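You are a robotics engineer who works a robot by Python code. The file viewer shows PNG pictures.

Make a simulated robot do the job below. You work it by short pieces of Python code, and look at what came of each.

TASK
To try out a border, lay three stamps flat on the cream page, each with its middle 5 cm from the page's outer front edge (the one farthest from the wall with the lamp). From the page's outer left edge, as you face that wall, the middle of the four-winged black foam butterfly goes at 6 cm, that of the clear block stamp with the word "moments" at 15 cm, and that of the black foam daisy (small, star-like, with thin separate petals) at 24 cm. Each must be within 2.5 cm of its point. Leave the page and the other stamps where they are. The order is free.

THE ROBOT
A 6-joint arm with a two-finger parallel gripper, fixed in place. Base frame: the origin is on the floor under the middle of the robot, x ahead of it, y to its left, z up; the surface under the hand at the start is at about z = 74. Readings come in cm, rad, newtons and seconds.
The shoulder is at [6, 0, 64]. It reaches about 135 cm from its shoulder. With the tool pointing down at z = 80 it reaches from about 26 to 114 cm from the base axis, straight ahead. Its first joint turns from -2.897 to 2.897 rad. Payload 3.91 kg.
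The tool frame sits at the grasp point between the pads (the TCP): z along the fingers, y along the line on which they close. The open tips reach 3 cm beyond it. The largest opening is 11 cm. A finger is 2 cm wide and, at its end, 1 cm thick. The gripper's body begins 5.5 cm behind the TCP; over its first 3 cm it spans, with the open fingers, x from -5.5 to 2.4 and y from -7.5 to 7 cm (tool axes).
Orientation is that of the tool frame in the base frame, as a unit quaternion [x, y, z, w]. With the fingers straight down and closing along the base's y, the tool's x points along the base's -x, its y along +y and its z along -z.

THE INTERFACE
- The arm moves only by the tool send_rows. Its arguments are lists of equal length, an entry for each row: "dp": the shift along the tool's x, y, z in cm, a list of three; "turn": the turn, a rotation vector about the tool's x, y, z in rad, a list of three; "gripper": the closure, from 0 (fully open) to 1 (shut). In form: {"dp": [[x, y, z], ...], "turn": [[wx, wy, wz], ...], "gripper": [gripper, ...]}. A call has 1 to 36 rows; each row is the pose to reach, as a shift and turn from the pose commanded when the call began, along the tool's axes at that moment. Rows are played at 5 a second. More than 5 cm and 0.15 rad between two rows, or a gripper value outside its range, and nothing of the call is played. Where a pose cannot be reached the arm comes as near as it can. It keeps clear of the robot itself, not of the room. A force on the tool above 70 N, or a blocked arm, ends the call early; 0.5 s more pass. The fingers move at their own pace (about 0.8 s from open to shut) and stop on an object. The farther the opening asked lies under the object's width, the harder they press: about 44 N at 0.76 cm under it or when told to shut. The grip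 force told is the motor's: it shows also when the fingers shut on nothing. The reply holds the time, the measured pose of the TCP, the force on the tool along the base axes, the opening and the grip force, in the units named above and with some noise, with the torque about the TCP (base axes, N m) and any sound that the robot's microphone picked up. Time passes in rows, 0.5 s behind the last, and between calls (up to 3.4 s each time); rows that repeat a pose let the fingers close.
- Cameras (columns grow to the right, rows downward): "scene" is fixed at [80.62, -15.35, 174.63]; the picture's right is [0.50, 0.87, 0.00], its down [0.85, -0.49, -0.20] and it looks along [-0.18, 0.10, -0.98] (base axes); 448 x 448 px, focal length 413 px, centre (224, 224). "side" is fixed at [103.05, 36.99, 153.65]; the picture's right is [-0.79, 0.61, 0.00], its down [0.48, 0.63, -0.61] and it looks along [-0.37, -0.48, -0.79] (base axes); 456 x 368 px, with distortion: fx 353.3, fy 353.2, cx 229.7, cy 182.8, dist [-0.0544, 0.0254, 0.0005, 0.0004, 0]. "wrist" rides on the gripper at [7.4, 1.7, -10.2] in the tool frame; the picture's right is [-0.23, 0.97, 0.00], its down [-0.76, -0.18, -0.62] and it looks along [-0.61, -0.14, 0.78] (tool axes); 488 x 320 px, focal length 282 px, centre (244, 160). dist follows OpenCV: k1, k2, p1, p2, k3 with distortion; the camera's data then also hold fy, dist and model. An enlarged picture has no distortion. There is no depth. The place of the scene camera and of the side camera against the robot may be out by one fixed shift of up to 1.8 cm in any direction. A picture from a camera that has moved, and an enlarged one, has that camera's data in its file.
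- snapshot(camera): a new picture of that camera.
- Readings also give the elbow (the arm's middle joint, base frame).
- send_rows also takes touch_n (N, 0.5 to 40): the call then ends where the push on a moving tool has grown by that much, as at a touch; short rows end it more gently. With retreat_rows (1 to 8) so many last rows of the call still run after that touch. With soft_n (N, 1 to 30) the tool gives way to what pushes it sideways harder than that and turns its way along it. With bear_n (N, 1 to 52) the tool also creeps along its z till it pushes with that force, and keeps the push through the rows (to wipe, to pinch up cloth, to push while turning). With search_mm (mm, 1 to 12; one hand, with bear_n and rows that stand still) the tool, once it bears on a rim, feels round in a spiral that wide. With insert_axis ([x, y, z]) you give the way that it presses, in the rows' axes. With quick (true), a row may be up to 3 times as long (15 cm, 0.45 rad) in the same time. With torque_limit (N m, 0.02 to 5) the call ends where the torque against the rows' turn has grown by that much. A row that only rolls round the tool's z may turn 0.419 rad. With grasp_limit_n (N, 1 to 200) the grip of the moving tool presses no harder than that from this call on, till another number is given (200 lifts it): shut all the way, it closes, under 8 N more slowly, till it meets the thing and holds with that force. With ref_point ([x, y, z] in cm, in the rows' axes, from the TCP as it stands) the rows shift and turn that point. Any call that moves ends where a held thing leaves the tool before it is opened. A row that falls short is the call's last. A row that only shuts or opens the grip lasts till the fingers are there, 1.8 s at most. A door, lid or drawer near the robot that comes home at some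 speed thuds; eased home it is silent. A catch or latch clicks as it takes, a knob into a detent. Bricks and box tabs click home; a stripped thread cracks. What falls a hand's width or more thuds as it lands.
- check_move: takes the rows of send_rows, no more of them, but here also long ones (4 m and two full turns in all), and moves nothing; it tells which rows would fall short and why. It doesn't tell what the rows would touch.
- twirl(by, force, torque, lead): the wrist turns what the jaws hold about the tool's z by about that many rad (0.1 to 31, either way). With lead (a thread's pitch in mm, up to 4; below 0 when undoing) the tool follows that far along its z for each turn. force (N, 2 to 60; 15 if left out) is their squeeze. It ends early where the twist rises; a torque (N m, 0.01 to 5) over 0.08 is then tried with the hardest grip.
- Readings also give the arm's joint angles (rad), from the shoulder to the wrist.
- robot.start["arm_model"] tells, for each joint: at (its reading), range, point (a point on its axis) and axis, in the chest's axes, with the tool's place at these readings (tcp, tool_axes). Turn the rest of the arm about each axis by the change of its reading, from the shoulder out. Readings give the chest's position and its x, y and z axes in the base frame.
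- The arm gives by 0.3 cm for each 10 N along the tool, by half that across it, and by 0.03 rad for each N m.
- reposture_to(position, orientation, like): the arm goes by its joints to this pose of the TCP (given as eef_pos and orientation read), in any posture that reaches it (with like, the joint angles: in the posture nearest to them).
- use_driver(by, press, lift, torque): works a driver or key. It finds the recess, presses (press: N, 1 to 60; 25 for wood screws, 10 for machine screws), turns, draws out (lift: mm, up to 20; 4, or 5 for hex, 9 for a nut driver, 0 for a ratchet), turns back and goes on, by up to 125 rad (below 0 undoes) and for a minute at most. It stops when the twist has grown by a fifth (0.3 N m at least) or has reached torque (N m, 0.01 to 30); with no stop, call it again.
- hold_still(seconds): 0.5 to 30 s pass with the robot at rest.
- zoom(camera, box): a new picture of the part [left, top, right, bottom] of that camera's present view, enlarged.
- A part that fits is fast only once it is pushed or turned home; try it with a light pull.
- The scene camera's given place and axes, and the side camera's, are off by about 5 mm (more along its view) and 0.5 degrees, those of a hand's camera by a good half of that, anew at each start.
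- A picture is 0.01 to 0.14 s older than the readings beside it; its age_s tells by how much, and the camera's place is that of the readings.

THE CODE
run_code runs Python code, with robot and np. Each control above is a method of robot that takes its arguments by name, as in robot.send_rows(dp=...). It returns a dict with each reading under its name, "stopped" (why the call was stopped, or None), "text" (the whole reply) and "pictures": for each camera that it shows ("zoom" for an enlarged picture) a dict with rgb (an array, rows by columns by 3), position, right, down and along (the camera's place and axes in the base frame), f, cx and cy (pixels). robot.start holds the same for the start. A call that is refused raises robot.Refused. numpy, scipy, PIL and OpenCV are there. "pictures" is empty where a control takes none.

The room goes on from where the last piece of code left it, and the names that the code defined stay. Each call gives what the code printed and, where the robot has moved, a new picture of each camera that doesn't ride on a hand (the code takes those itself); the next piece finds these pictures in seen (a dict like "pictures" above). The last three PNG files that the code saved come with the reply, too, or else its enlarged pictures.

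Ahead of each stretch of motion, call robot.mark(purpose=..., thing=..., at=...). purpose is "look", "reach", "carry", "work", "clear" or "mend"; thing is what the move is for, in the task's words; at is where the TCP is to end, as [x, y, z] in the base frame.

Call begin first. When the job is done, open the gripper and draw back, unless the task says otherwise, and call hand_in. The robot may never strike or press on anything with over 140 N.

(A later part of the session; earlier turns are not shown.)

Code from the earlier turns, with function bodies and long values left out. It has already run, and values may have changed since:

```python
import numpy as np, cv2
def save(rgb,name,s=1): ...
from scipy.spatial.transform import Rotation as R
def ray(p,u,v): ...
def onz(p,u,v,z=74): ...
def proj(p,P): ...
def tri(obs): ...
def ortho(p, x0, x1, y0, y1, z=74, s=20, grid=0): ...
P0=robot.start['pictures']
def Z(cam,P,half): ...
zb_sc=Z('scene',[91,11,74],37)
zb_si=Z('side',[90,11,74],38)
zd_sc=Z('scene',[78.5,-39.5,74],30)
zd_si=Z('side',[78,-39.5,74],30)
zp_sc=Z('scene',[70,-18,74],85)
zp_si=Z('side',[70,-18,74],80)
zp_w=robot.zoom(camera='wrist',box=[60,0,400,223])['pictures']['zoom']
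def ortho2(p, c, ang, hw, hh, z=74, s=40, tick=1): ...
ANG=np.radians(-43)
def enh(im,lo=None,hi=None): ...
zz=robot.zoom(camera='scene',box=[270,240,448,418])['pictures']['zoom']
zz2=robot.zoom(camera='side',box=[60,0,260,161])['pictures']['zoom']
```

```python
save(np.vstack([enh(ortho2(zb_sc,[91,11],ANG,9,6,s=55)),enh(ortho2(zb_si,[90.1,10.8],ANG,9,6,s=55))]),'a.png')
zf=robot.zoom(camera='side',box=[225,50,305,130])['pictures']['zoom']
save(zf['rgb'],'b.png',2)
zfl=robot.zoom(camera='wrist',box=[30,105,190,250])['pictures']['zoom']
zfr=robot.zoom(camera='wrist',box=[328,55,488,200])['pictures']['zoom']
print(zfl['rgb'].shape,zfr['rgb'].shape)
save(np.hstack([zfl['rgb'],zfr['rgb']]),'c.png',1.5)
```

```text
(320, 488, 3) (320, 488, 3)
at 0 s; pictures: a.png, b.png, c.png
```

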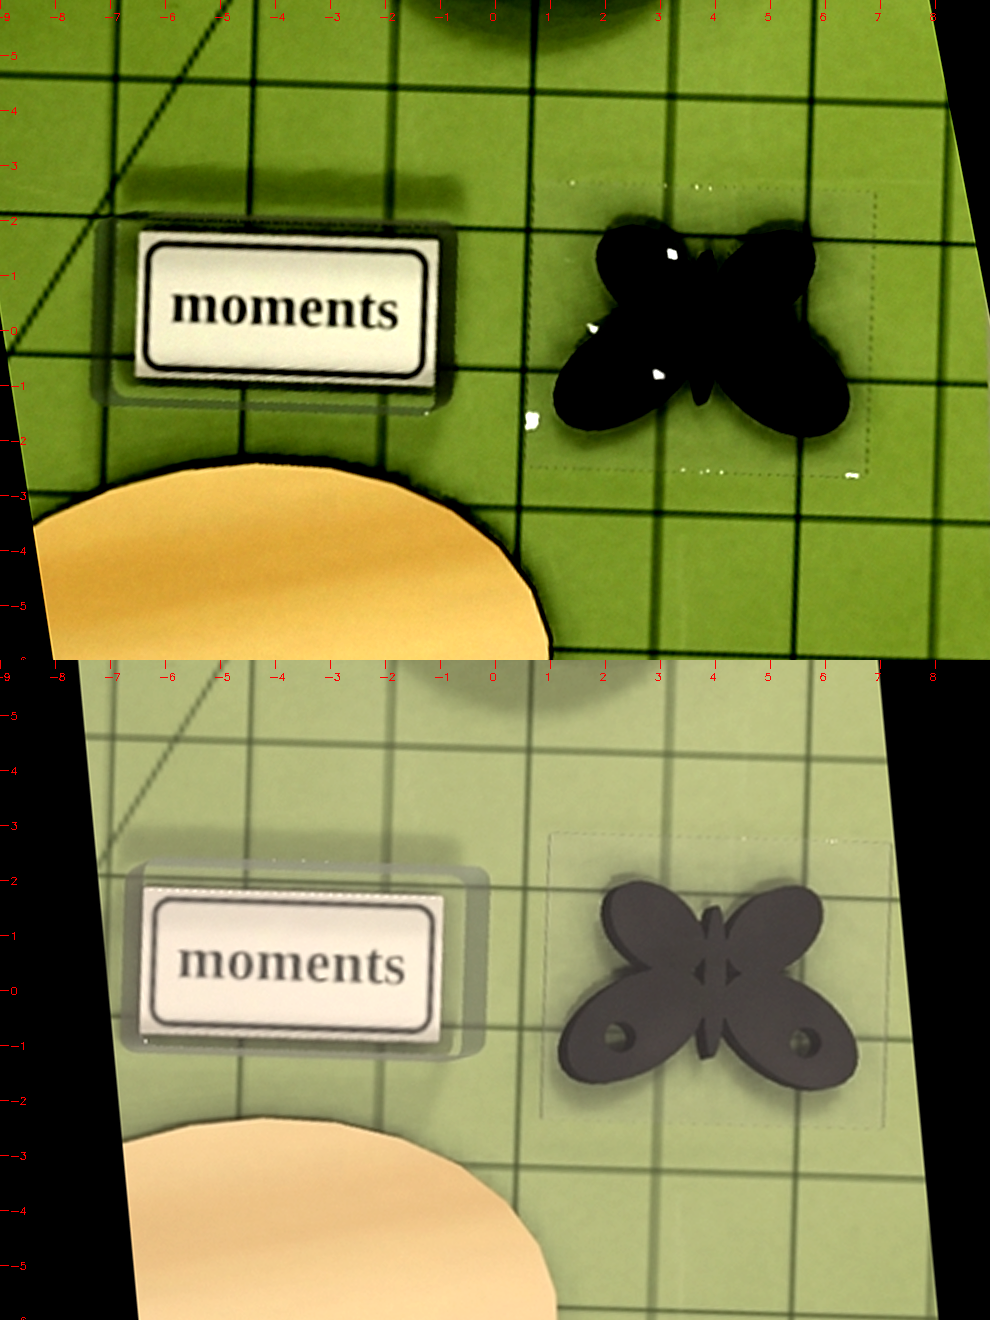

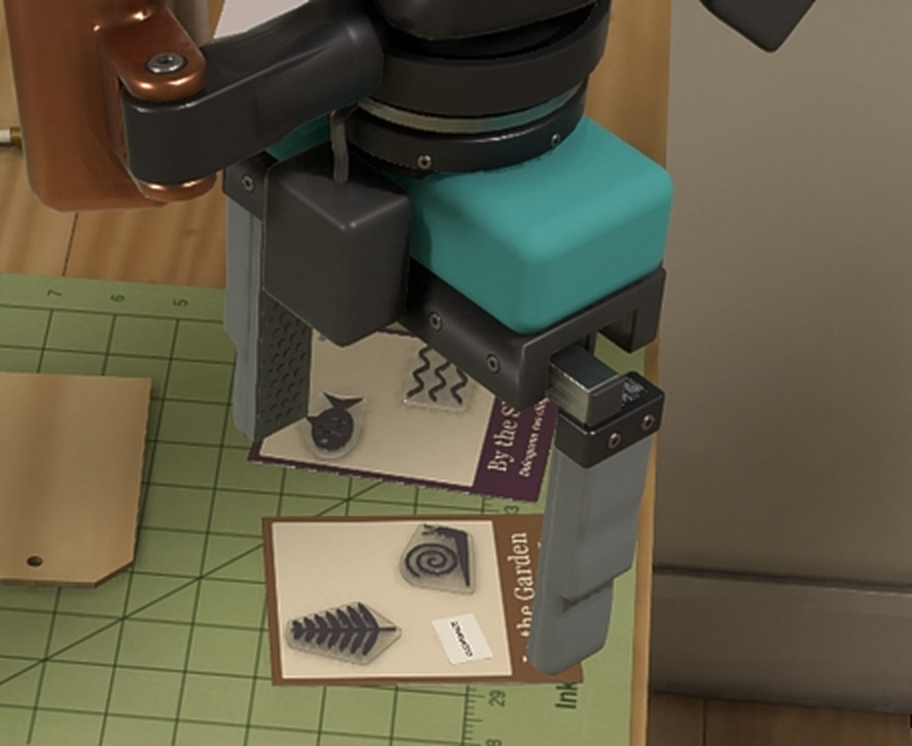

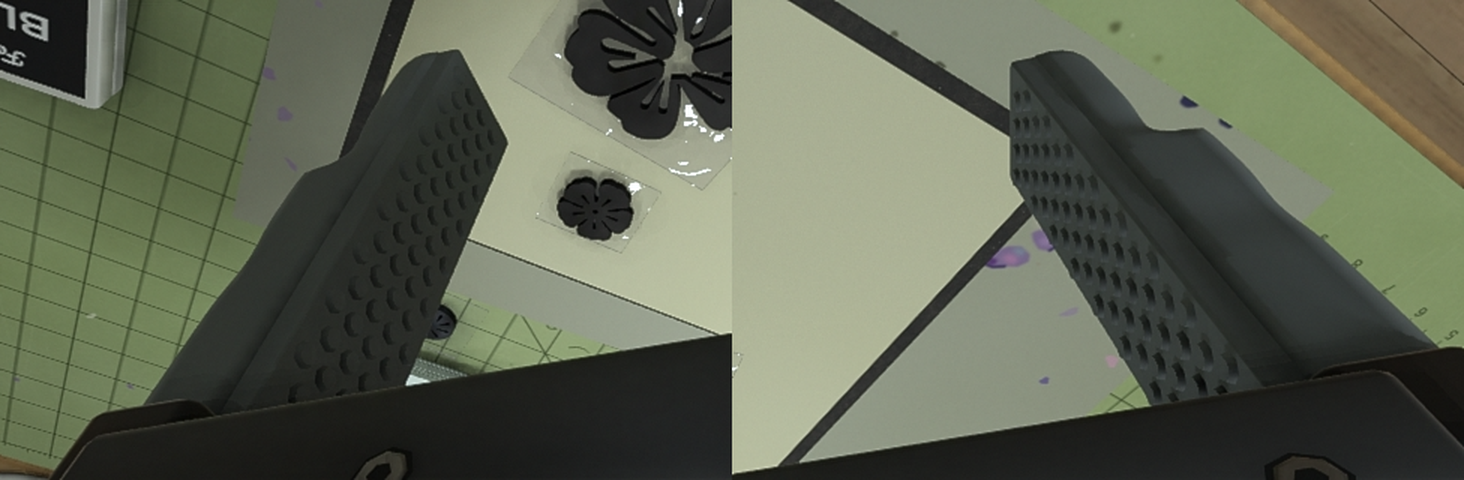

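```python
st=robot.start
def Rtool(yaw):  # tool down, yaw about base z from the start attitude
    return R.from_euler('z',yaw)*R.from_quat([0,1,0,0])
def pose(r): return np.array(r['eef_pos'],float),R.from_quat(r['orientation'])
p0,r0=pose(st)
for z,pts,y in ((zfl,[(305.3,33.3),(338,95.3)],-5.49),(zfr,[(186,41.3),(186,118.7)],5.49)):
    for (u,v),x in zip(pts,(1,-1)):
        P=p0+r0.apply([x,y,3]); o,d=ray(z,u,v)
        ot=r0.inv().apply(o-p0); dt=r0.inv().apply(d)
        print(proj(z,P).round(1),(u,v),'on z=3:',(ot+dt*(3-ot[2])/dt[2]).round(2))
cmd=[p0.copy(),r0]; last=st; G=[0.0]
def g_of(w): return float(np.clip(1-w/11.0,0,1))
def plan(way,yaw=None,grip=None,vmax=4.2,wmax=0.13,rot_span=(0,1),g_span=(0,1),round_=6.0,nmin=2):
    """smooth path from the commanded pose through the waypoints (corners rounded)"""
    pts=[cmd[0]]+[np.array(w,float) for w in way]
    dense=[pts[0]]
    for i in range(1,len(pts)-1):
        a,b,c=pts[i-1],pts[i],pts[i+1]
        la,lc=np.linalg.norm(b-a),np.linalg.norm(c-b)
        ra=min(round_,la*(0.7 if i==1 else .5)); rc=min(round_,lc*(0.7 if i==len(pts)-2 else .5))
        s=b+(a-b)/la*ra; e=b+(c-b)/lc*rc
        for t in np.linspace(0,1,20): dense.append((1-t)**2*s+2*t*(1-t)*b+t*t*e)
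    dense.append(pts[-1]); dense=np.array(dense)
    L=np.r_[0,np.cumsum(np.linalg.norm(np.diff(dense,axis=0),axis=1))]
    r1=cmd[1] if yaw is None else Rtool(yaw)
    rv=(cmd[1].inv()*r1).as_rotvec()
    g1=G[0] if grip is None else grip
    def sm(x,sp):
        x=np.clip((x-sp[0])/(sp[1]-sp[0]),0,1); return x*x*(3-2*x)
    for n in range(nmin,37):
        t=np.arange(0,n+1)/n; s=t*t*(3-2*t)
        P=np.stack([np.interp(s*L[-1],L,dense[:,k]) for k in range(3)],1)
        f=sm(t,rot_span)
        if np.linalg.norm(np.diff(P,axis=0),axis=1).max()<=vmax and np.diff(f).max()*np.linalg.norm(rv)<=wmax: break
    gg=G[0]+(g1-G[0])*sm(t,g_span)
    return dict(dp=cmd[1].inv().apply(P[1:]-cmd[0]).tolist(),turn=(f[1:,None]*rv).tolist(),gripper=gg[1:].tolist()),P[-1],r1,g1
def show(r):
    p,q=pose(r); e=(q*R.from_quat([0,1,0,0]).inv()).as_euler('zyx',degrees=True)
    print('t',r['time'],'pos',p,'yaw/tilt',e.round(2),'F',r['wrist_force'],'T',r['ft_torque'],'open',r['opening'],'grip',r['grasp_force'],'stopped',r['stopped'])
def go(way,yaw=None,grip=None,extra={},**k):
    global last
    rows,P,r1,g1=plan(way,yaw,grip,**k)
    last=robot.send_rows(**rows,**extra)
    G[0]=g1
    if last['stopped']: cmd[0]=pose(last)[0]; cmd[1]=r1; print(last['text'])
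    else: cmd[0]=P; cmd[1]=r1
    show(last); return last
YAW0=np.radians(47)
UP=np.array([np.cos(ANG),np.sin(ANG),0]); RT=np.array([np.sin(ANG),-np.cos(ANG),0])
bf_sc=np.array([91,11,0])+RT*(3.73+.227*.57)+UP*(0.0+.105*.57)
print(bf_sc)
pre=bf_sc+[-1.5,0.1,85.5]
rows,_,_,_=plan([[76,1.5,96],pre],yaw=YAW0-np.radians(1.5),grip=g_of(7.2),round_=12)
print(len(rows['dp'])); print(robot.check_move(**rows)['text'])
```

```text
[[310.7  37.5]] (305.3, 33.3) on z=3: [ 1.14 -5.57  3.  ]
[[344.3 100.6]] (338, 95.3) on z=3: [-0.8  -5.58  3.  ]
[[176.5  51.2]] (186, 41.3) on z=3: [1.19 5.7  3.  ]
[[176.9 128.7]] (186, 118.7) on z=3: [-0.77  5.7   3.  ]
[88.41167387  8.13660324  0.        ]
15
every row is in reach
at 0 s; pictures: scene, side
```

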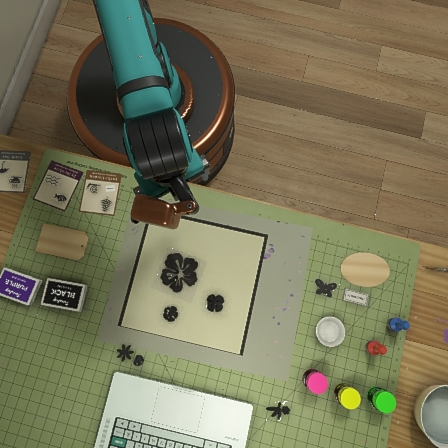

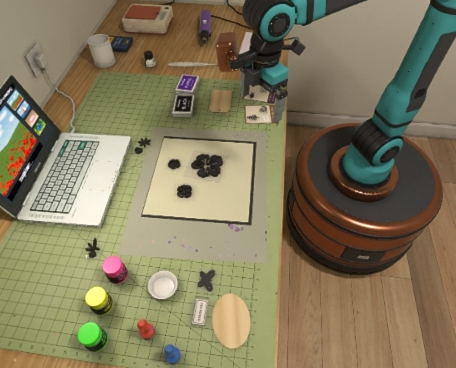

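```python
views=[dict(cam='wrist',pic=zp_w,pose=pose(st)),dict(cam='wrist',pic=P0['wrist'],pose=pose(st))]
robot.mark(purpose='reach',thing='four-winged black foam butterfly',at=pre.tolist())
r=go([[76,1.5,96],pre],yaw=YAW0-np.radians(1.5),grip=g_of(7.2),round_=12)
print(r['pictures'].keys())
s=robot.snapshot(camera='wrist'); w1=s['pictures']['wrist']; print(s.keys())
zw1=robot.zoom(camera='wrist',box=[110,0,370,170])['pictures']['zoom']
save(w1['rgb'],'a.png',2); save(zw1['rgb'],'b.png',2)
```

```text
t 4.5 pos [86.83  8.1  85.58] yaw/tilt [ 4.543e+01 -1.100e-01  4.000e-02] F [0.5, -0.2, 0.1] T [0.02, -0.01, 0.0] open 7.21 grip 0.1 stopped None
dict_keys([])
dict_keys(['stopped', 'text', 'taken', 'pictures'])
at 4 s; pictures: scene, side, a.png, b.png
```

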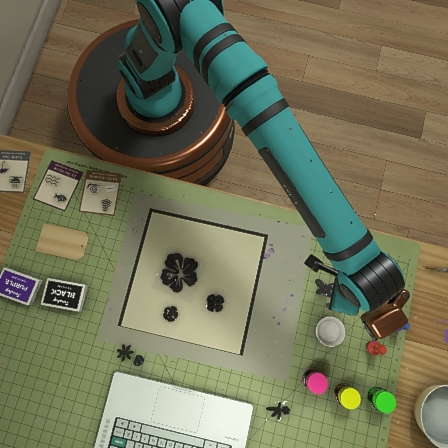

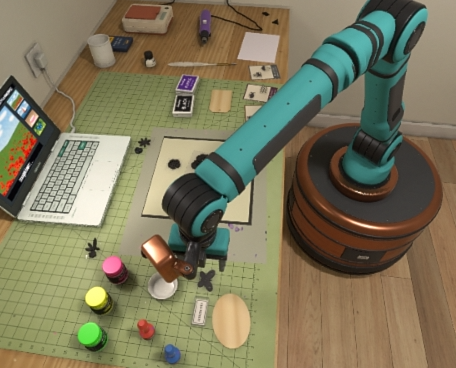

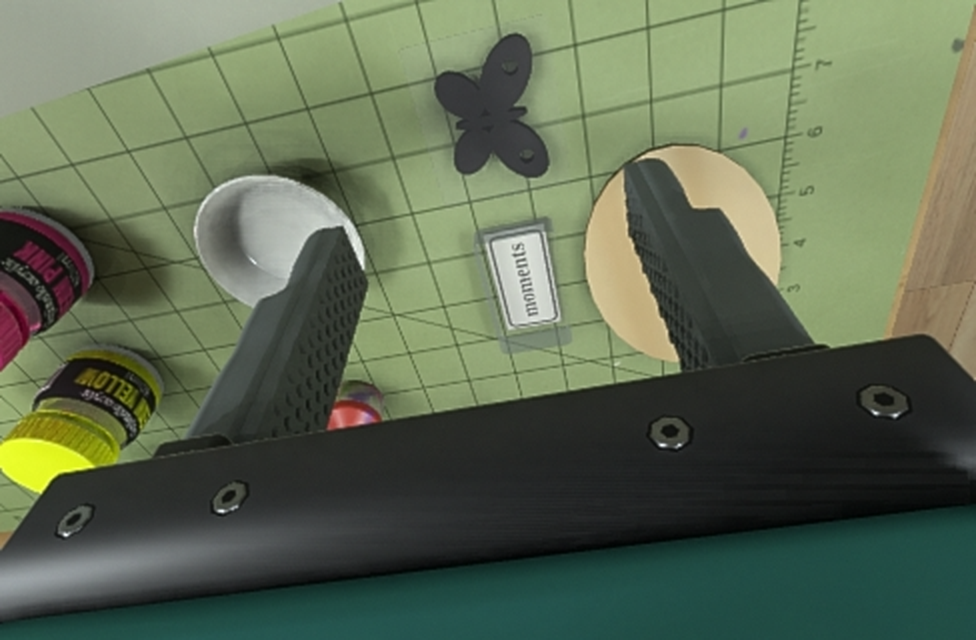

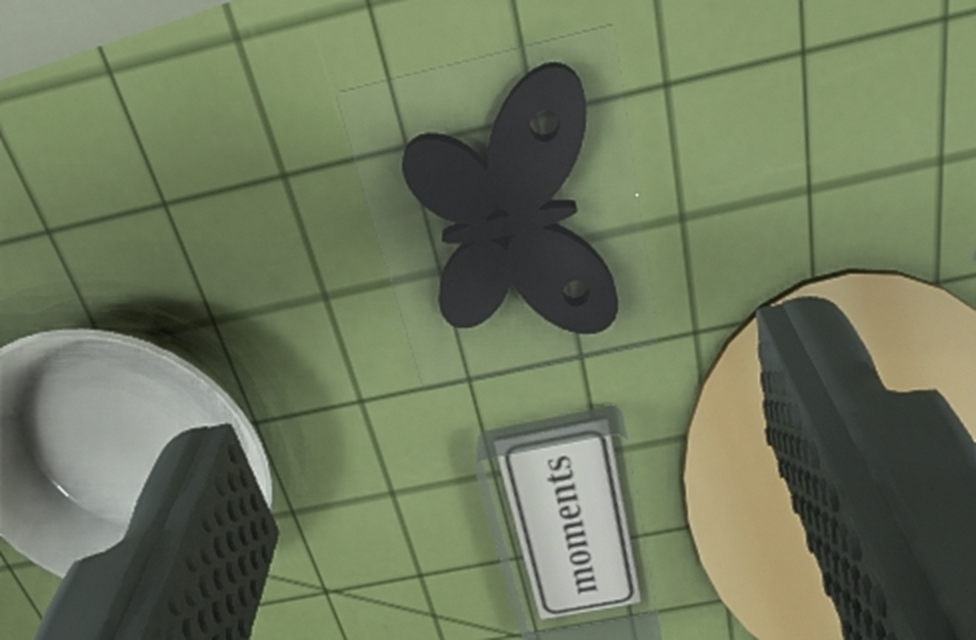

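```python
from scipy.optimize import least_squares
pz1=pose(last)
zp_sc2=Z('scene',[70,-18,74],85)
zw1b=robot.zoom(camera='wrist',box=[280,0,488,136])['pictures']['zoom']
zw1c=robot.zoom(camera='wrist',box=[0,0,244,160])['pictures']['zoom']
# parameters: scene 6, side 6, shared 3, wrist 6, z0
X=np.zeros(22); X[12:15]=[-1.3,.1,0]; X[0]=-.4; X[6]=.4; X[21]=74
def adj(p,cam,X=None):
    X=globals()['X'] if X is None else X
    q=dict(p); M=np.stack([p['right'],p['down'],p['along']],1).astype(float)
    k={'scene':0,'side':6,'wrist':15}[cam]
    if cam=='wrist': q['position']=np.array(p['position'])+M@X[k:k+3]
    else: q['position']=np.array(p['position'])+X[k:k+3]+X[12:15]
    M=M@R.from_rotvec(X[k+3:k+6]).as_matrix()
    q['right'],q['down'],q['along']=M.T
    return q
def hp(im):
    g=np.log(im.astype(np.float32).mean(2)+10)
    return cv2.GaussianBlur(g,(0,0),1.2)-cv2.GaussianBlur(g,(0,0),8)
def inside(p,P,m=4):
    uv=proj(p,P); H,W=p['rgb'].shape[:2]
    return (uv[:,0]>m).all() and (uv[:,0]<W-m).all() and (uv[:,1]>m).all() and (uv[:,1]<H-m).all()
def match(A,ca,B,cb,pts,h=1.0,sr=.8,s=20,thr=.8):
    a=adj(A,ca); b=adj(B,cb); out=[]; z=X[21]
    for c in pts:
        cor=np.array([[c[0]+i*h,c[1]+j*h,z] for i in(-1,1) for j in(-1,1)])
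        if not(inside(a,cor) and inside(b,cor)): continue
        ia=hp(ortho2(a,c,0,h+sr,h+sr,z,s,0)); ib=hp(ortho2(b,c,0,h+sr,h+sr,z,s,0))
        n=int(round(sr*s)); T=ia[n:-n,n:-n]
        if T.std()<.008: continue
        C=cv2.matchTemplate(ib,T,cv2.TM_CCOEFF_NORMED)
        i,j=np.unravel_index(C.argmax(),C.shape)
        if C[i,j]<thr or min(i,j)<2 or max(i,j)>C.shape[0]-3: continue
        gx=np.array([C[i+1,j]-C[i-1,j],C[i,j+1]-C[i,j-1]])/2
        hxy=(C[i+1,j+1]+C[i-1,j-1]-C[i+1,j-1]-C[i-1,j+1])/4
        Hs=np.array([[C[i+1,j]+C[i-1,j]-2*C[i,j],hxy],[hxy,C[i,j+1]+C[i,j-1]-2*C[i,j]]])
        ev=np.linalg.eigvalsh(-Hs)
        if ev[0]<.25*ev[1]: continue
        d=-np.linalg.solve(Hs,gx)
        Pb=np.array([c[0]-(i+d[0]-n)/s,c[1]-(j+d[1]-n)/s,z])
        out.append((A,ca,proj(a,[c[0],c[1],z])[0],B,cb,proj(b,Pb)[0]))
    return out
def gridpts(x0,x1,y0,y1,st=1.3,ex=()):
    return [(x,y) for x in np.arange(x0,x1,st) for y in np.arange(y0,y1,st) if all(np.hypot(x-a,y-b)>r for a,b,r in ex)]
EX=[(86.8,8.2,4.8),(92,13.5,4.8),(95.5,4,5.5),(87.7,19.2,7),(76,-40,4.5),(78.7,-38,4),(66.3,-20,8.5),(76.5,-16.3,4.5),(73.5,-26.7,4),(103,-4,6),(103,11,5),(102,18,5),(85,-42,5)]
def res(X,Ms,fing):
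    r=[]; cache={}
    def A_(p,c):
        if id(p) not in cache: cache[id(p)]=adj(p,c,X)
        return cache[id(p)]
    for A,ca,ua,B,cb,ub in Ms:
        r+=list((onz(A_(A,ca),*ua,X[21])-onz(A_(B,cb),*ub,X[21]))[:2]/.06)
    return np.array(r)
def prior(X):
    s=np.array([.5]*3+[.009]*3+[.5]*3+[.009]*3+[1.]*3+[.3]*3+[.005]*3)
    return np.r_[X[:21]/s,(X[21]-74)/1.0]
def fit(Ms,extra=None):
    global X
    def f(x):
        r=res(x,Ms,None); r=np.sign(r)*np.sqrt(2*np.log1p(r*r/2))*.6
        return np.r_[r,prior(x),[] if extra is None else extra(x)]
    sol=least_squares(f,X,x_scale=np.r_[([1]*3+[.01]*3)*2,[1]*6,[.01]*3,1]); X=sol.x
    sd=np.sqrt(np.diag(np.linalg.inv(sol.jac.T@sol.jac)))
    r=res(X,Ms,None)*.06
    print('n',len(Ms),'median res',np.median(abs(r)).round(3)); print(X.round(3)); print(sd.round(3))
def allm():
    Ms=[]
    for A,ca,B,cb,g in [(zb_sc,'scene',zb_si,'side',gridpts(78,100,0,24,ex=EX)),(zd_sc,'scene',zd_si,'side',gridpts(68,84,-50,-30,ex=EX)),
        (zp_sc2,'scene',zp_si,'side',gridpts(44,94,-46,8,1.5,ex=EX)),(zp_w,'wrist',zp_si,'side',gridpts(46,84,-46,8,1.5,ex=EX)),(zp_w,'wrist',zp_sc2,'scene',gridpts(46,84,-46,8,1.5,ex=EX)),
        (zw1,'wrist',zb_si,'side',gridpts(78,100,-2,24,ex=EX)),(zw1,'wrist',zb_sc,'scene',gridpts(78,100,-2,24,ex=EX)),(zw1b,'wrist',zz,'scene',gridpts(70,100,-2,34,ex=EX)),(zw1c,'wrist',zz,'scene',gridpts(80,104,-12,24,ex=EX))]:
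        m=match(A,ca,B,cb,g); print(len(m),end=' '); Ms+=m
    return Ms
Ms=allm(); fit(Ms); Ms=allm(); fit(Ms)
```

```text
7 4 53 27 16 4 6 9 22 n 148 median res 0.015
[-5.0100e-01 -1.2200e-01  2.0400e-01  2.0000e-03 -5.0000e-03  2.0000e-03
  2.7900e-01  2.1900e-01  1.1000e-02  1.0000e-03  2.0000e-03  3.0000e-03
 -8.8900e-01  3.8900e-01  8.5900e-01 -1.3300e-01  7.0000e-02  1.5700e-01
  5.0000e-03 -0.0000e+00 -2.0000e-03  7.4022e+01]
[0.389 0.4   0.348 0.004 0.003 0.003 0.374 0.382 0.349 0.002 0.002 0.003
 0.412 0.409 0.474 0.185 0.213 0.239 0.002 0.003 0.003 0.297]
7 5 64 30 19 4 7 9 21 n 166 median res 0.012
[-5.1800e-01 -1.5100e-01  2.1500e-01  2.0000e-03 -5.0000e-03  2.0000e-03
  2.8900e-01  2.4400e-01 -1.5000e-02  1.0000e-03  2.0000e-03  2.0000e-03
 -9.1700e-01  3.7400e-01  8.0200e-01 -1.0800e-01  7.5000e-02  1.5500e-01
  5.0000e-03 -0.0000e+00 -2.0000e-03  7.4023e+01]
[0.386 0.394 0.346 0.004 0.003 0.003 0.372 0.377 0.346 0.001 0.002 0.003
 0.406 0.405 0.472 0.179 0.212 0.239 0.002 0.003 0.003 0.296]
at 4 s; pictures: 026_zoom.png, 027_zoom.png, 028_zoom.png
```

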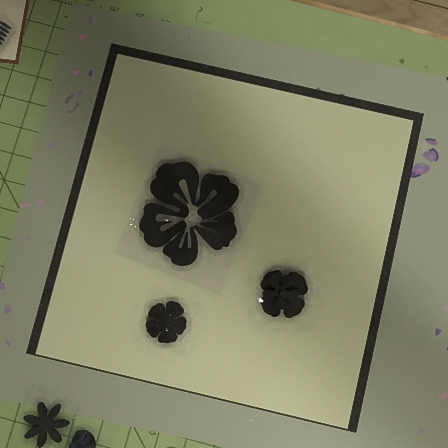

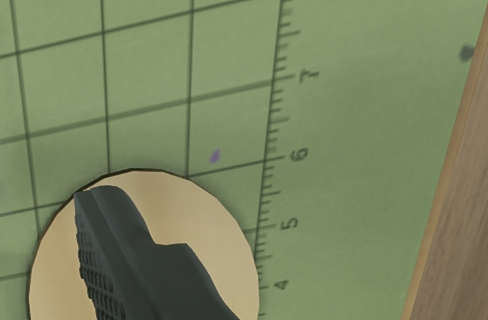

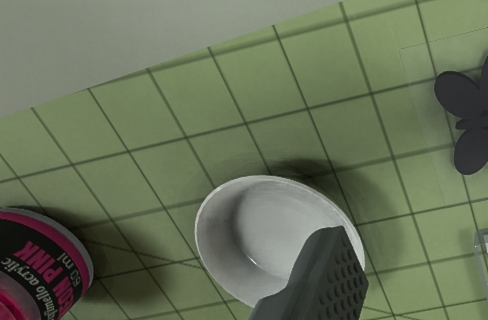

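```python
np.set_printoptions(suppress=True,precision=3,linewidth=150)
FT=[(zfl,(p0,r0),(305.3,33.3),(1,-5.49)),(zfl,(p0,r0),(338,95.3),(-1,-5.49)),(zfr,(p0,r0),(186,41.3),(1,5.49)),(zfr,(p0,r0),(186,118.7),(-1,5.49)),
    (zw1,pz1,(229.5/2,424/2),(1,-3.605)),(zw1,pz1,(277.5/2,533/2),(-1,-3.605)),(zw1,pz1,(757/2,310/2),(1,3.605))]
def ftip(x):
    out=[]
    for z,(pp,rr),uv,(a,b) in FT:
        o,d=ray(adj(z,'wrist',x),*uv); ot=rr.inv().apply(o-pp); dt=rr.inv().apply(d)
        out.append((ot+dt*(3-ot[2])/dt[2])[:2]-[a*.98,b])
    return np.array(out)
print(ftip(X))
fit(Ms,lambda x: ftip(x).ravel()/.06); print(ftip(X))
z0=X[21]
c=[87,8.3]
save(np.hstack([enh(ortho2(adj(zw1,'wrist'),c,ANG,5,5,z0+.57,s=70),40,190),enh(ortho2(adj(zb_si,'side'),c,ANG,5,5,z0+.57,s=70),40,190)]),'a.png')
save(ortho2(adj(zp_sc2,'scene'),[69,-18],ANG,17,17,z0,s=28,tick=1),'b.png')
```

```text
[[ 0.146 -0.145]
 [ 0.188 -0.152]
 [ 0.207  0.045]
 [ 0.231  0.052]
 [-0.08  -0.043]
 [-0.029 -0.039]
 [-0.045  0.116]]
n 166 median res 0.012
[-0.459 -0.181  0.205  0.002 -0.005 -0.001  0.253  0.301 -0.043  0.001  0.     0.    -0.827  0.48   0.65  -0.11   0.109  0.392  0.006  0.003 -0.003
 73.838]
[0.378 0.38  0.342 0.004 0.003 0.001 0.361 0.366 0.344 0.001 0.001 0.001 0.384 0.371 0.357 0.04  0.03  0.066 0.001 0.002 0.002 0.086]
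[[ 0.045 -0.058]
 [ 0.112 -0.059]
 [ 0.125 -0.011]
 [ 0.173  0.001]
 [-0.178  0.019]
 [-0.101  0.027]
 [-0.13   0.083]]
at 4 s; pictures: a.png, b.png
```

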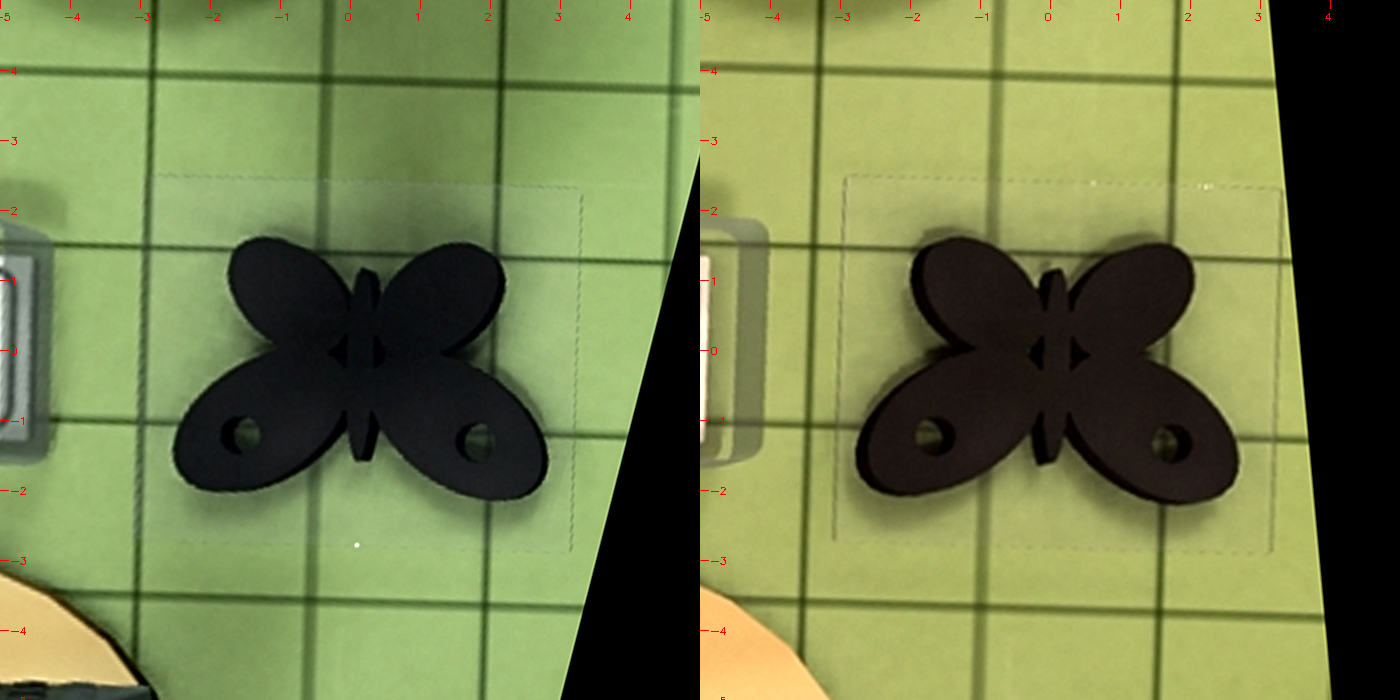

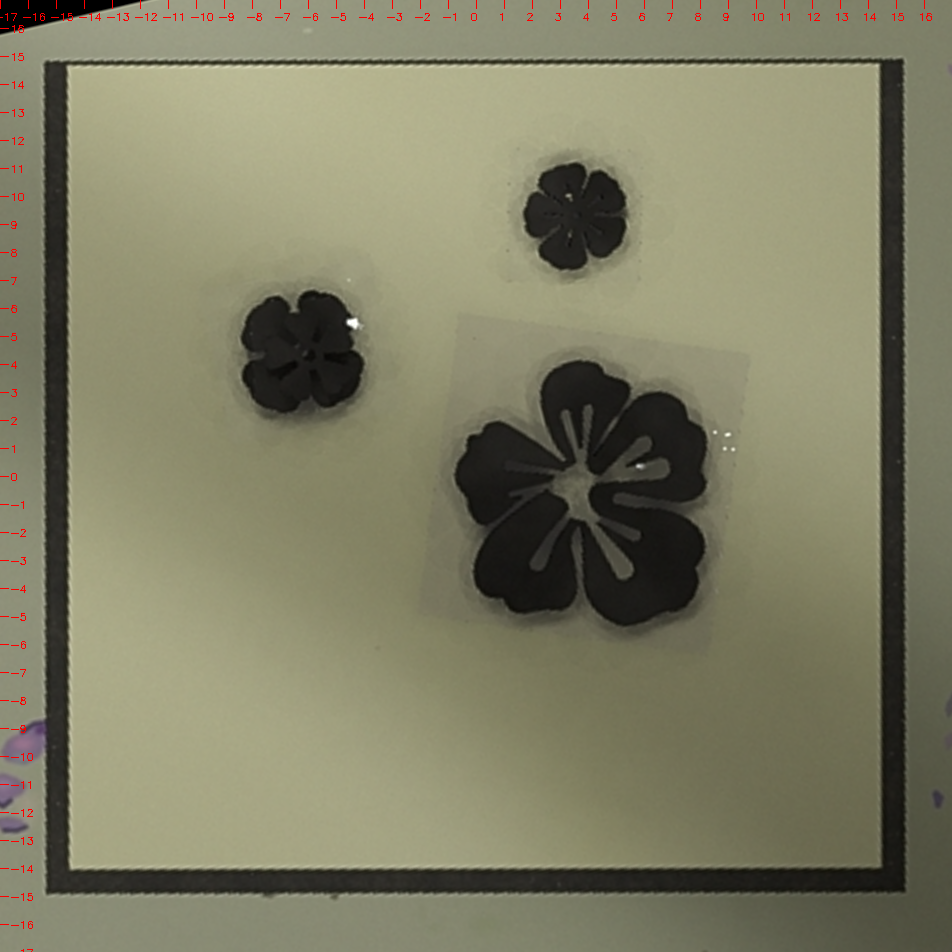

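```python
def camM(p): return np.stack([p['right'],p['down'],p['along']],1).astype(float)
w0=P0['wrist']
Mct=r0.inv().as_matrix()@camM(w0); pct=r0.inv().apply(np.array(w0['position'])-p0)
print(Mct,pct)
def toolpose(p):
    rr=R.from_matrix(camM(p)@np.linalg.inv(Mct)); return np.array(p['position'])-rr.apply(pct),rr
for p in (w0,zp_w,zfl,zfr,w1,zw1,zw1b,zw1c):
    a,b=toolpose(p); print(a,(b*R.from_quat([0,1,0,0]).inv()).as_euler('zyx',degrees=True))
print(cmd[0],pz1[0])
FT=[(z,toolpose(z),uv,ab) for z,_,uv,ab in FT]
fit(Ms,lambda x: ftip(x).ravel()/.05); print(ftip(X))
```

```text
[[-0.227 -0.761 -0.608]
 [ 0.974 -0.176 -0.143]
 [ 0.001 -0.624  0.781]] [  7.511   1.841 -10.331]
[ 54.19 -11.81  99.49] [-0.     0.115  0.115]
[ 54.19 -11.81  99.49] [-0.     0.115  0.115]
[ 54.19 -11.81  99.49] [-0.     0.115  0.115]
[ 54.19 -11.81  99.49] [-0.     0.115  0.115]
[86.951  8.333 85.551] [45.536  0.022  0.064]
[86.951  8.333 85.551] [45.536  0.022  0.064]
[86.951  8.333 85.551] [45.536  0.022  0.064]
[86.951  8.333 85.551] [45.536  0.022  0.064]
[86.912  8.237 85.5  ] [86.83  8.1  85.58]
n 166 median res 0.011
[-0.416 -0.192  0.204  0.001 -0.005 -0.003  0.215  0.336 -0.05   0.001 -0.001 -0.001 -0.803  0.578  0.614 -0.063  0.176  0.485  0.006  0.004 -0.005
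 73.805]
[0.378 0.38  0.342 0.004 0.003 0.001 0.361 0.366 0.344 0.001 0.001 0.001 0.384 0.371 0.356 0.038 0.028 0.056 0.001 0.002 0.001 0.078]
[[-0.066 -0.008]
 [ 0.007 -0.005]
 [ 0.035  0.011]
 [ 0.088  0.026]
 [-0.049 -0.031]
 [ 0.026 -0.023]
 [ 0.006  0.032]]
at 4 s; pictures: none, as the robot has not moved
```

```python
z0=X[21]
def T(c,a,b): return np.array([c[0],c[1],0.])+RT*a+UP*b
def drawrect(im,c,s,ctr,w,h,deg,col=(255,0,0)):
    H,W=im.shape[:2]; d=np.array([ctr[0]-c[0],ctr[1]-c[1],0]); a,b=d@RT,d@UP; t=np.radians(deg)
    for i in(-1,1):
        for j in(-1,1):
            x=a+i*w/2*np.cos(t)-j*h/2*np.sin(t); y=b+i*w/2*np.sin(t)+j*h/2*np.cos(t)
            cv2.circle(im,(int(W/2+x*s),int(H/2-y*s)),5,col,1)
    cv2.drawMarker(im,(int(W/2+a*s),int(H/2-b*s)),col,0,10); return im
c=[87,8.3]; bf=T(c,.1,-.2)
save(np.hstack([drawrect(enh(ortho2(adj(p,k),c,ANG,5,5,z0+.57,s=70),40,190),c,70,bf,6.2,5.2,-1.6) for p,k in((zw1,'wrist'),(zb_si,'side'))]),'a.png')
c2=[92.3,13.6]; mo=T(c2,0,0)
save(np.hstack([drawrect(enh(ortho2(adj(p,k),c2,ANG,4.5,5,z0+1.5,s=55),40,220),c2,55,mo,6.3,3.4,-1.6) for p,k in((zw1,'wrist'),(zb_si,'side'),(zb_sc,'scene'))]),'b.png')
save(np.hstack([ortho2(adj(p,k),[69,-18],ANG,17,17,z0+.1,s=22,tick=1) for p,k in((zp_sc2,'scene'),(zp_si,'side'))]),'c.png')
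```

```text
at 4 s; pictures: a.png, b.png, c.png
```

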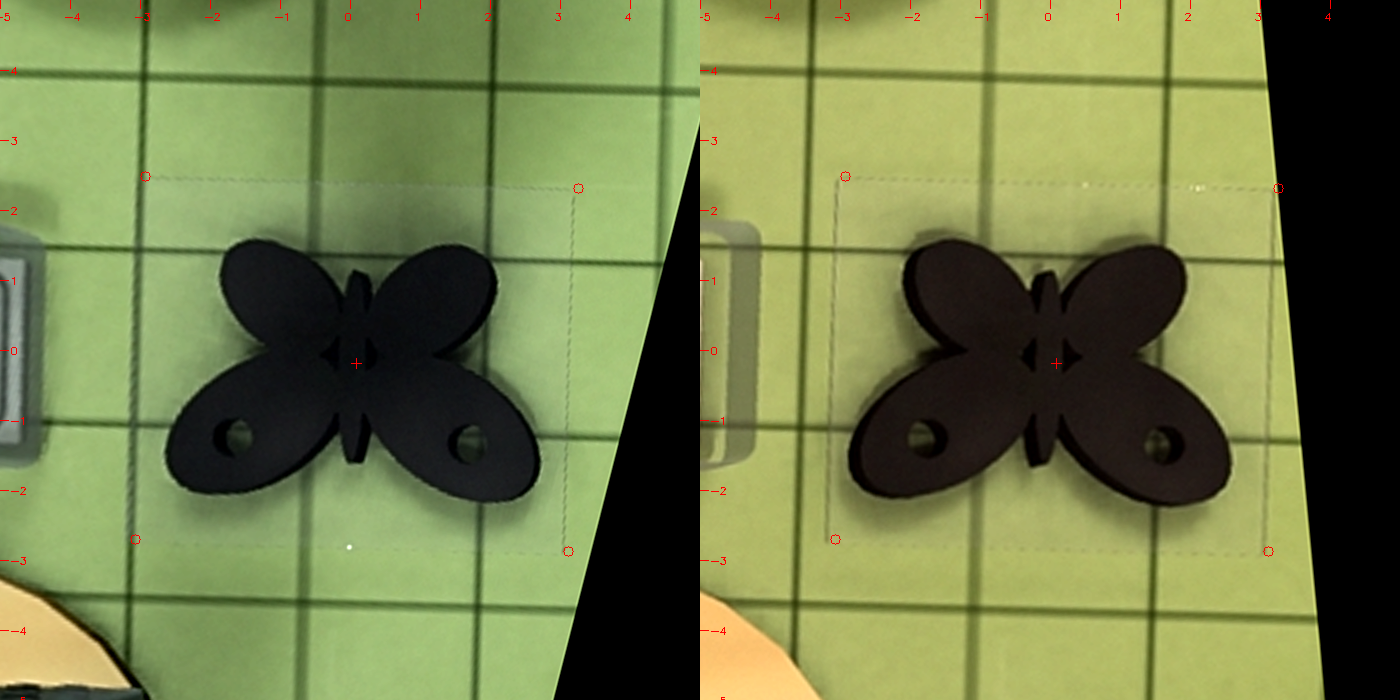

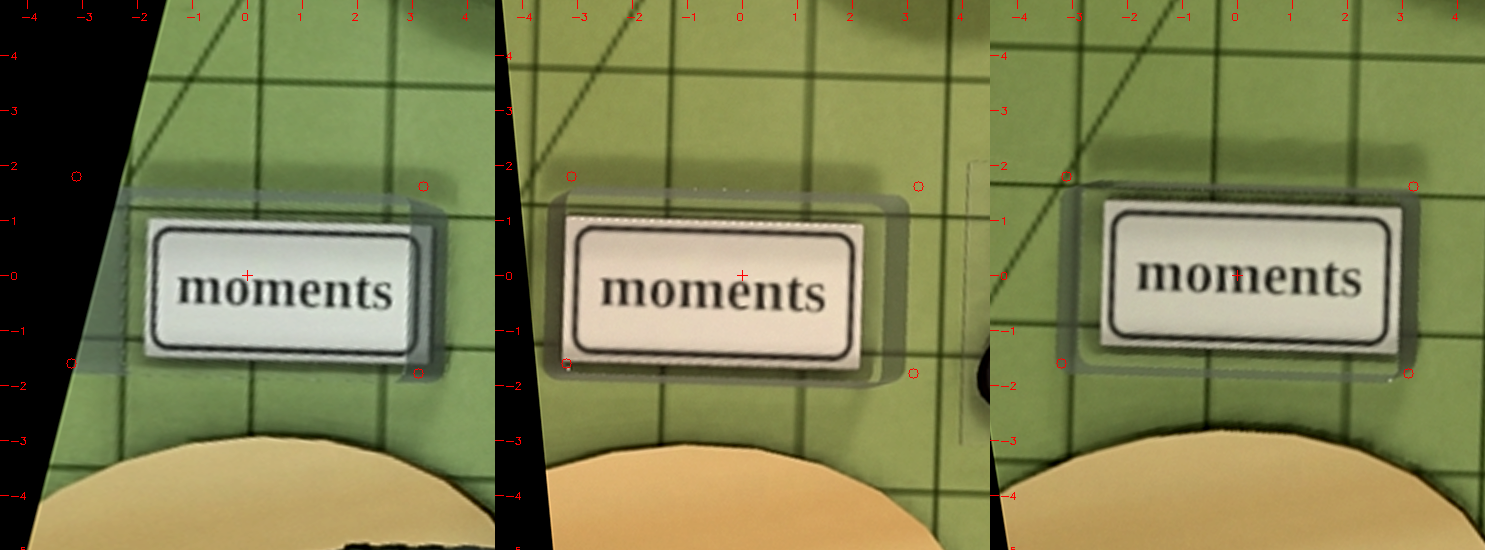

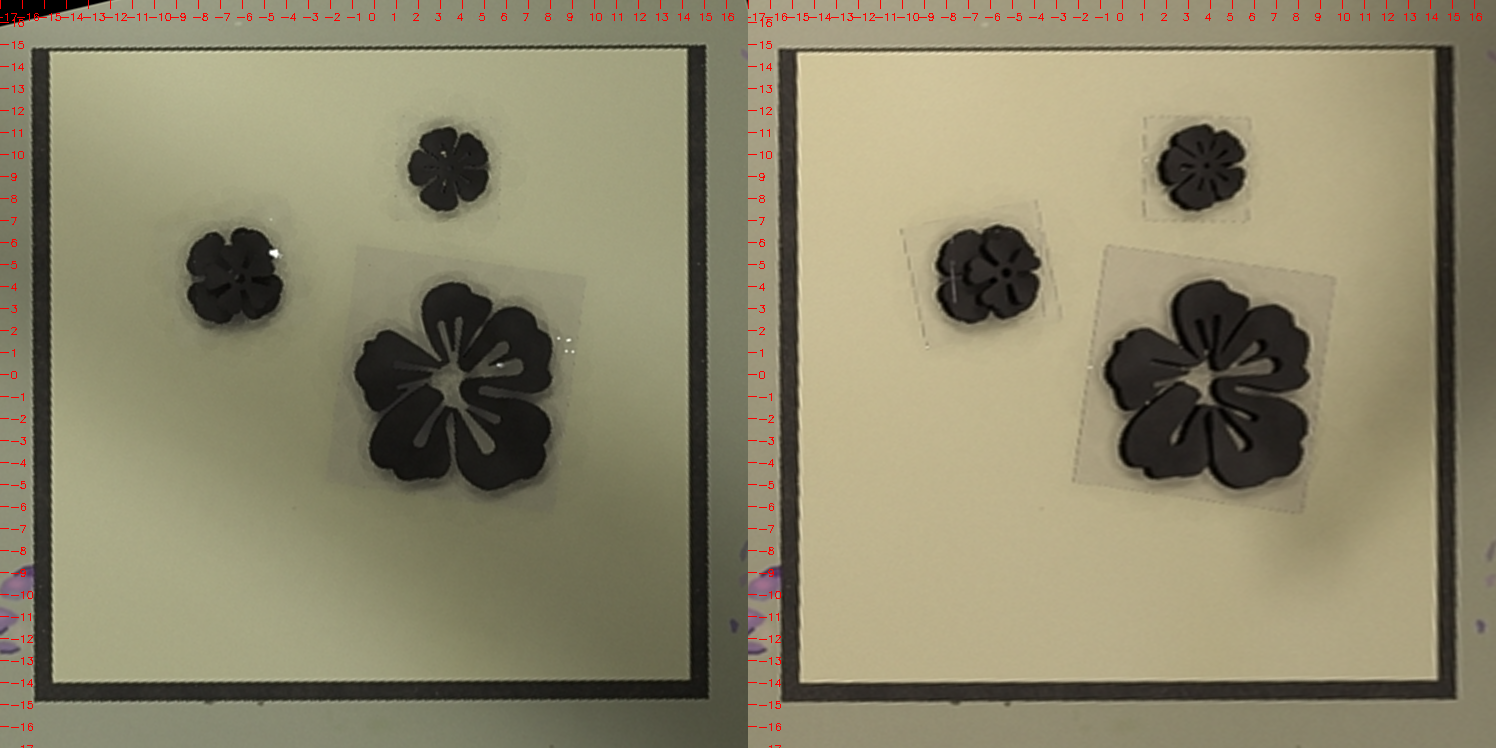

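```python
cmd[0]=toolpose(w1)[0]
bf=T([87,8.3],.03,-.21); mo=T([92.3,13.6],-.12,-.17)
PC=[69,-18]
tg_b=T(PC,-9.44,-9.83); tg_m=T(PC,-.44,-9.81); tg_d=T(PC,8.56,-9.79)
print(bf,mo,tg_b,tg_m,tg_d)
def H(p,z): return np.array([p[0],p[1],z])
robot.mark(purpose='reach',thing='four-winged black foam butterfly',at=H(bf,z0+3.15).tolist())
go([H(bf,z0+3.9)],grip=g_of(6.6),vmax=2.6)
go([H(bf,z0+3.15)],vmax=.25,extra=dict(touch_n=2.5))
w2=robot.snapshot(camera='wrist')['pictures']['wrist']; print(toolpose(w2)[0],cmd[0])
zw2=robot.zoom(camera='wrist',box=[140,60,360,204])['pictures']['zoom']
save(zw2['rgb'],'a.png',2)
zs=Z('side',H(bf,74.5),30); save(zs['rgb'],'b.png',2)
```

```text
[86.826  8.421  0.   ] [92.258 13.804  0.   ] [68.249 -4.392  0.   ] [ 62.125 -10.988   0.   ] [ 56.002 -17.584   0.   ]
t 6.2 pos [86.63  8.4  77.82] yaw/tilt [45.54  0.17 -0.19] F [-0.3, 0.1, -0.3] T [0.01, -0.02, -0.02] open 6.55 grip 0.0 stopped None
time: 7.8
eef_pos: [86.66, 8.32, 77.34]
orientation: [-0.387, 0.922, -0.001, -0.002]
wrist_force: [-1.2, 0.8, 1.2]
ft_torque: [-0.01, -0.04, 0.01]
opening: 6.54
grasp_force: 0.0
joint angles: [-0.103, 0.426, 0.0, 1.559, -0.002, 1.154, -0.693]
elbow: [34.67, 2.96, 116.12]
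joints allow a turn about the tool's z of: [3.665, -2.269]
chest position: [6.25, 0.06, 63.92]
chest axes: [[1.0, 0.0001, -0.0048], [-0.0001, 1.0, -0.0005], [0.0048, 0.0005, 1.0]]
stopped in row 5: the force on the tool changed by as much as was asked; the commanded pose now lies on the row's line, as far along as the tool got
t 7.8 pos [86.66  8.32 77.34] yaw/tilt [45.54  0.17 -0.19] F [-1.2, 0.8, 1.2] T [-0.01, -0.04, 0.01] open 6.54 grip 0.0 stopped stopped in row 5: the force on the tool changed by as much as was asked; the commanded pose now lies on the row's line, as far along as the tool got
[86.797  8.552 77.238] [86.66  8.32 77.34]
at 8 s; pictures: scene, side, a.png, b.png
```

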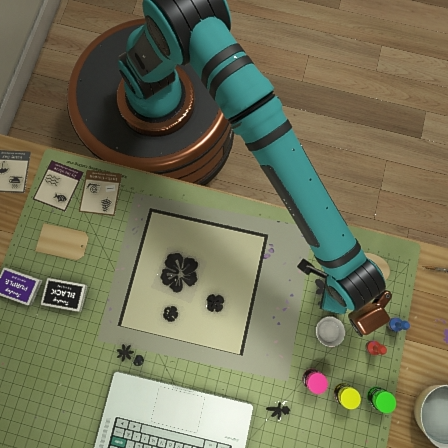

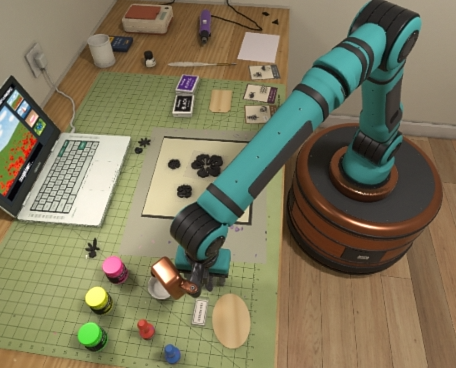

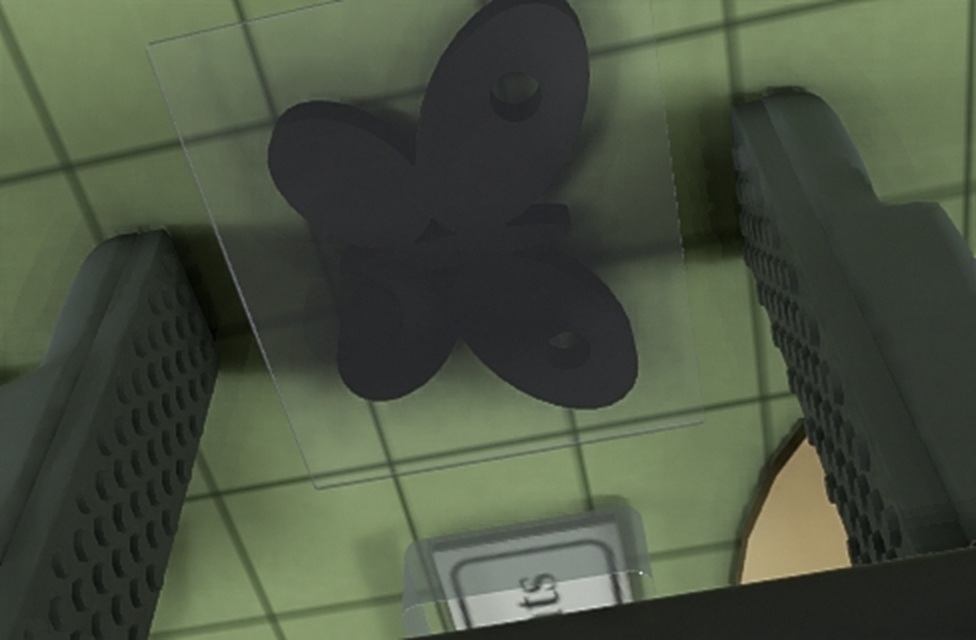

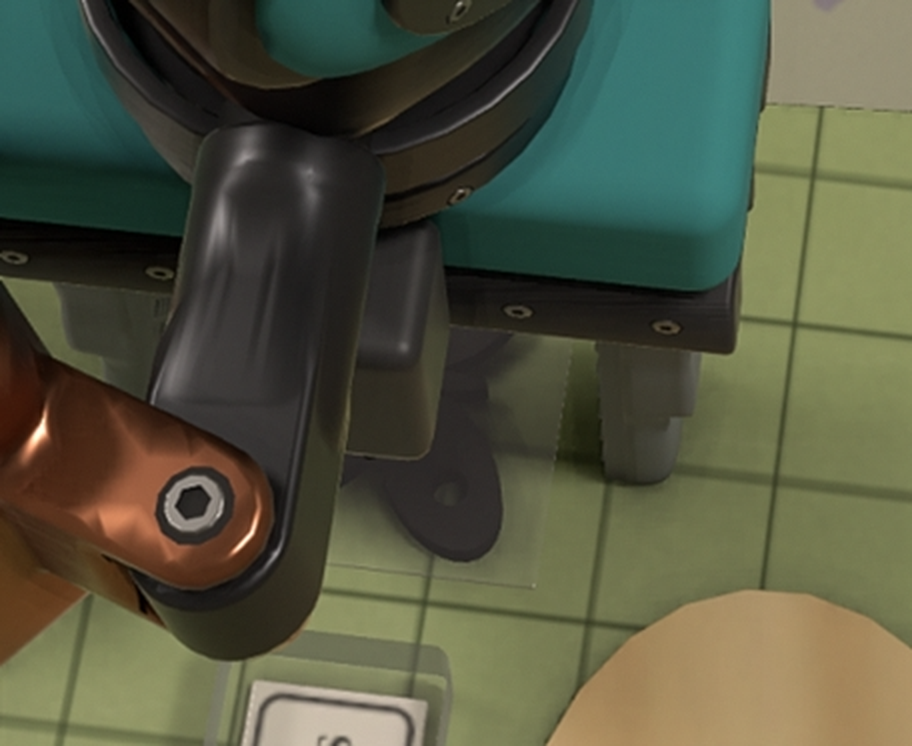

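```python
zw2b=robot.zoom(camera='wrist',box=[70,0,420,230])['pictures']['zoom']
EX2=[(86.8,8.4,4.6),(92.2,13.8,4.4),(95.5,4,5.0),(87.7,19.2,6.5)]
M2=[]
for B,cb in((zw1,'wrist'),(zw1b,'wrist'),(zw1c,'wrist'),(zb_si,'side'),(zb_sc,'scene')):
    for A in (zw2b,w2):
        m=match(A,'wrist',B,cb,gridpts(72,98,-6,24,1.0,ex=EX2),h=.8,thr=.75); print(len(m),end=' '); M2+=m
print()
print(np.round(res(X,M2,None).reshape(-1,2)*.06,2)[:40].T)
FT2=[(zw2,toolpose(zw2),(164/2,229/2),(1,-3.27)),(zw2,toolpose(zw2),(217/2,340/2),(-1,-3.27)),(zw2,toolpose(zw2),(732/2,108/2),(1,3.27))]
FT=FT[:7]+FT2
Xold=X.copy()
fit(Ms+M2,lambda x: ftip(x).ravel()/.05); print(ftip(X))
save(ortho2(adj(zw2b,'wrist'),bf,ANG,9,9,X[21],s=50),'a.png')
print(toolpose(zw2b)[0],(toolpose(zw2b)[1]*R.from_quat([0,1,0,0]).inv()).as_euler('zyx',degrees=True))
```

```text
6 6 1 9 5 9 6 5 7 7 
[[-0.01  0.04  0.06  0.06  0.07  0.08 -0.01  0.04  0.05  0.06  0.06  0.07 -0.01 -0.01 -0.01  0.    0.   -0.01  0.    0.01 -0.01 -0.    0.04  0.06
   0.06  0.07  0.08  0.04  0.04  0.06  0.06  0.06  0.07  0.07  0.08  0.09  0.01  0.02  0.01  0.05]
 [ 0.12  0.06  0.05  0.05  0.1   0.09  0.12  0.03  0.06  0.05  0.05  0.09  0.12  0.13  0.16  0.15  0.15  0.16  0.17  0.17  0.12  0.15  0.07  0.05
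   0.05  0.1   0.09  0.03  0.07  0.05  0.05  0.02  0.04  0.09  0.02  0.02  0.12  0.12  0.12  0.07]]
n 227 median res 0.016
[-0.297  0.027  0.128  0.002 -0.007 -0.003  0.108  0.148 -0.028  0.002 -0.001 -0.002 -0.755  0.699  0.402 -0.145  0.153  0.477  0.003  0.009 -0.004
 73.974]
[0.375 0.376 0.341 0.004 0.003 0.001 0.359 0.362 0.344 0.001 0.001 0.001 0.379 0.37  0.35  0.027 0.021 0.051 0.001 0.001 0.001 0.058]
[[-0.097 -0.012]
 [-0.028 -0.008]
 [ 0.018  0.012]
 [ 0.062  0.035]
 [-0.077 -0.039]
 [-0.007 -0.029]
 [-0.013  0.027]
 [-0.064 -0.047]
 [ 0.28   0.034]
 [-0.027  0.039]]
[86.797  8.552 77.238] [45.507  0.162 -0.03 ]
at 8 s; pictures: a.png
```

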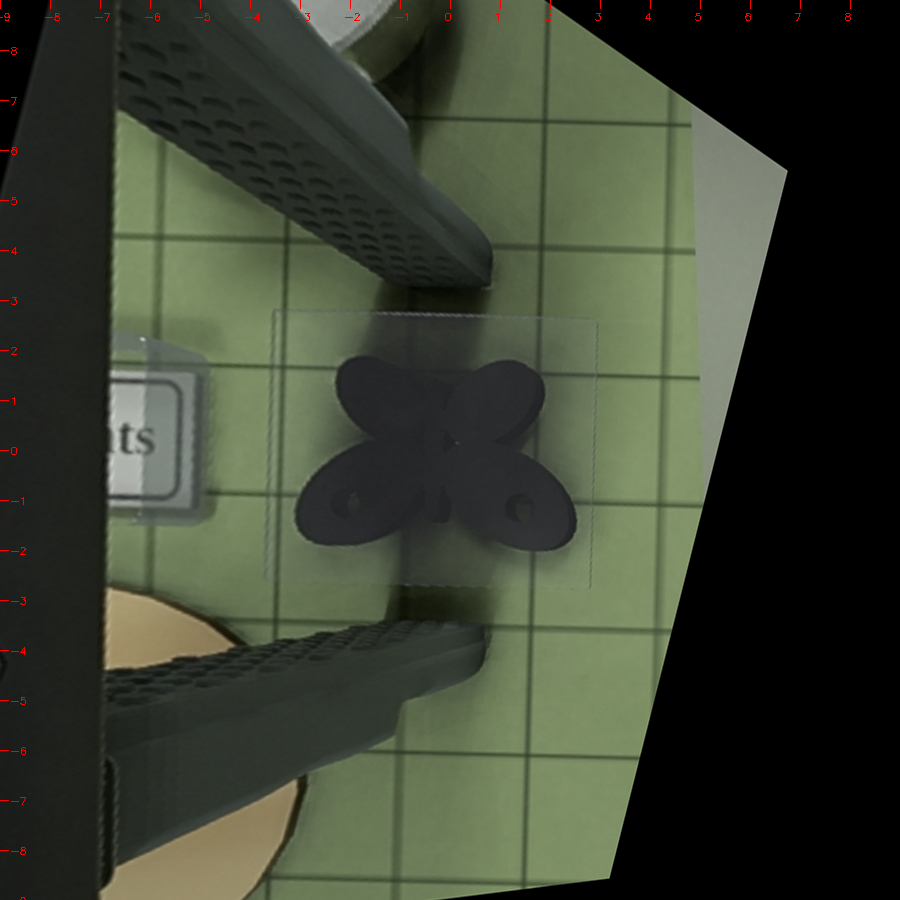

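```python
ZT=77.24   # TCP height with the tips on the mat
cmd[0]=H(bf,ZT)
def grip_rows(dz,g,n=3,**kw):
    global last
    last=robot.send_rows(dp=[[0,0,-dz]]*n,turn=[[0,0,0]]*n,gripper=[g]*n,**kw)
    cmd[0]=cmd[0]+cmd[1].apply([0,0,-dz]); G[0]=g; show(last); return last
grip_rows(.1,1.0,n=5,grasp_limit_n=15)
zw3=robot.zoom(camera='wrist',box=[120,30,380,200])['pictures']['zoom']; print(toolpose(zw3)[0])
save(zw3['rgb'],'a.png',2)
```

```text
t 9.4 pos [86.71  8.34 77.42] yaw/tilt [45.54  0.12 -0.3 ] F [-0.1, -0.4, 1.0] T [-0.03, -0.01, -0.01] open 5.14 grip 12.6 stopped None
[86.93   8.488 77.305]
at 9 s; pictures: scene, side, a.png
```

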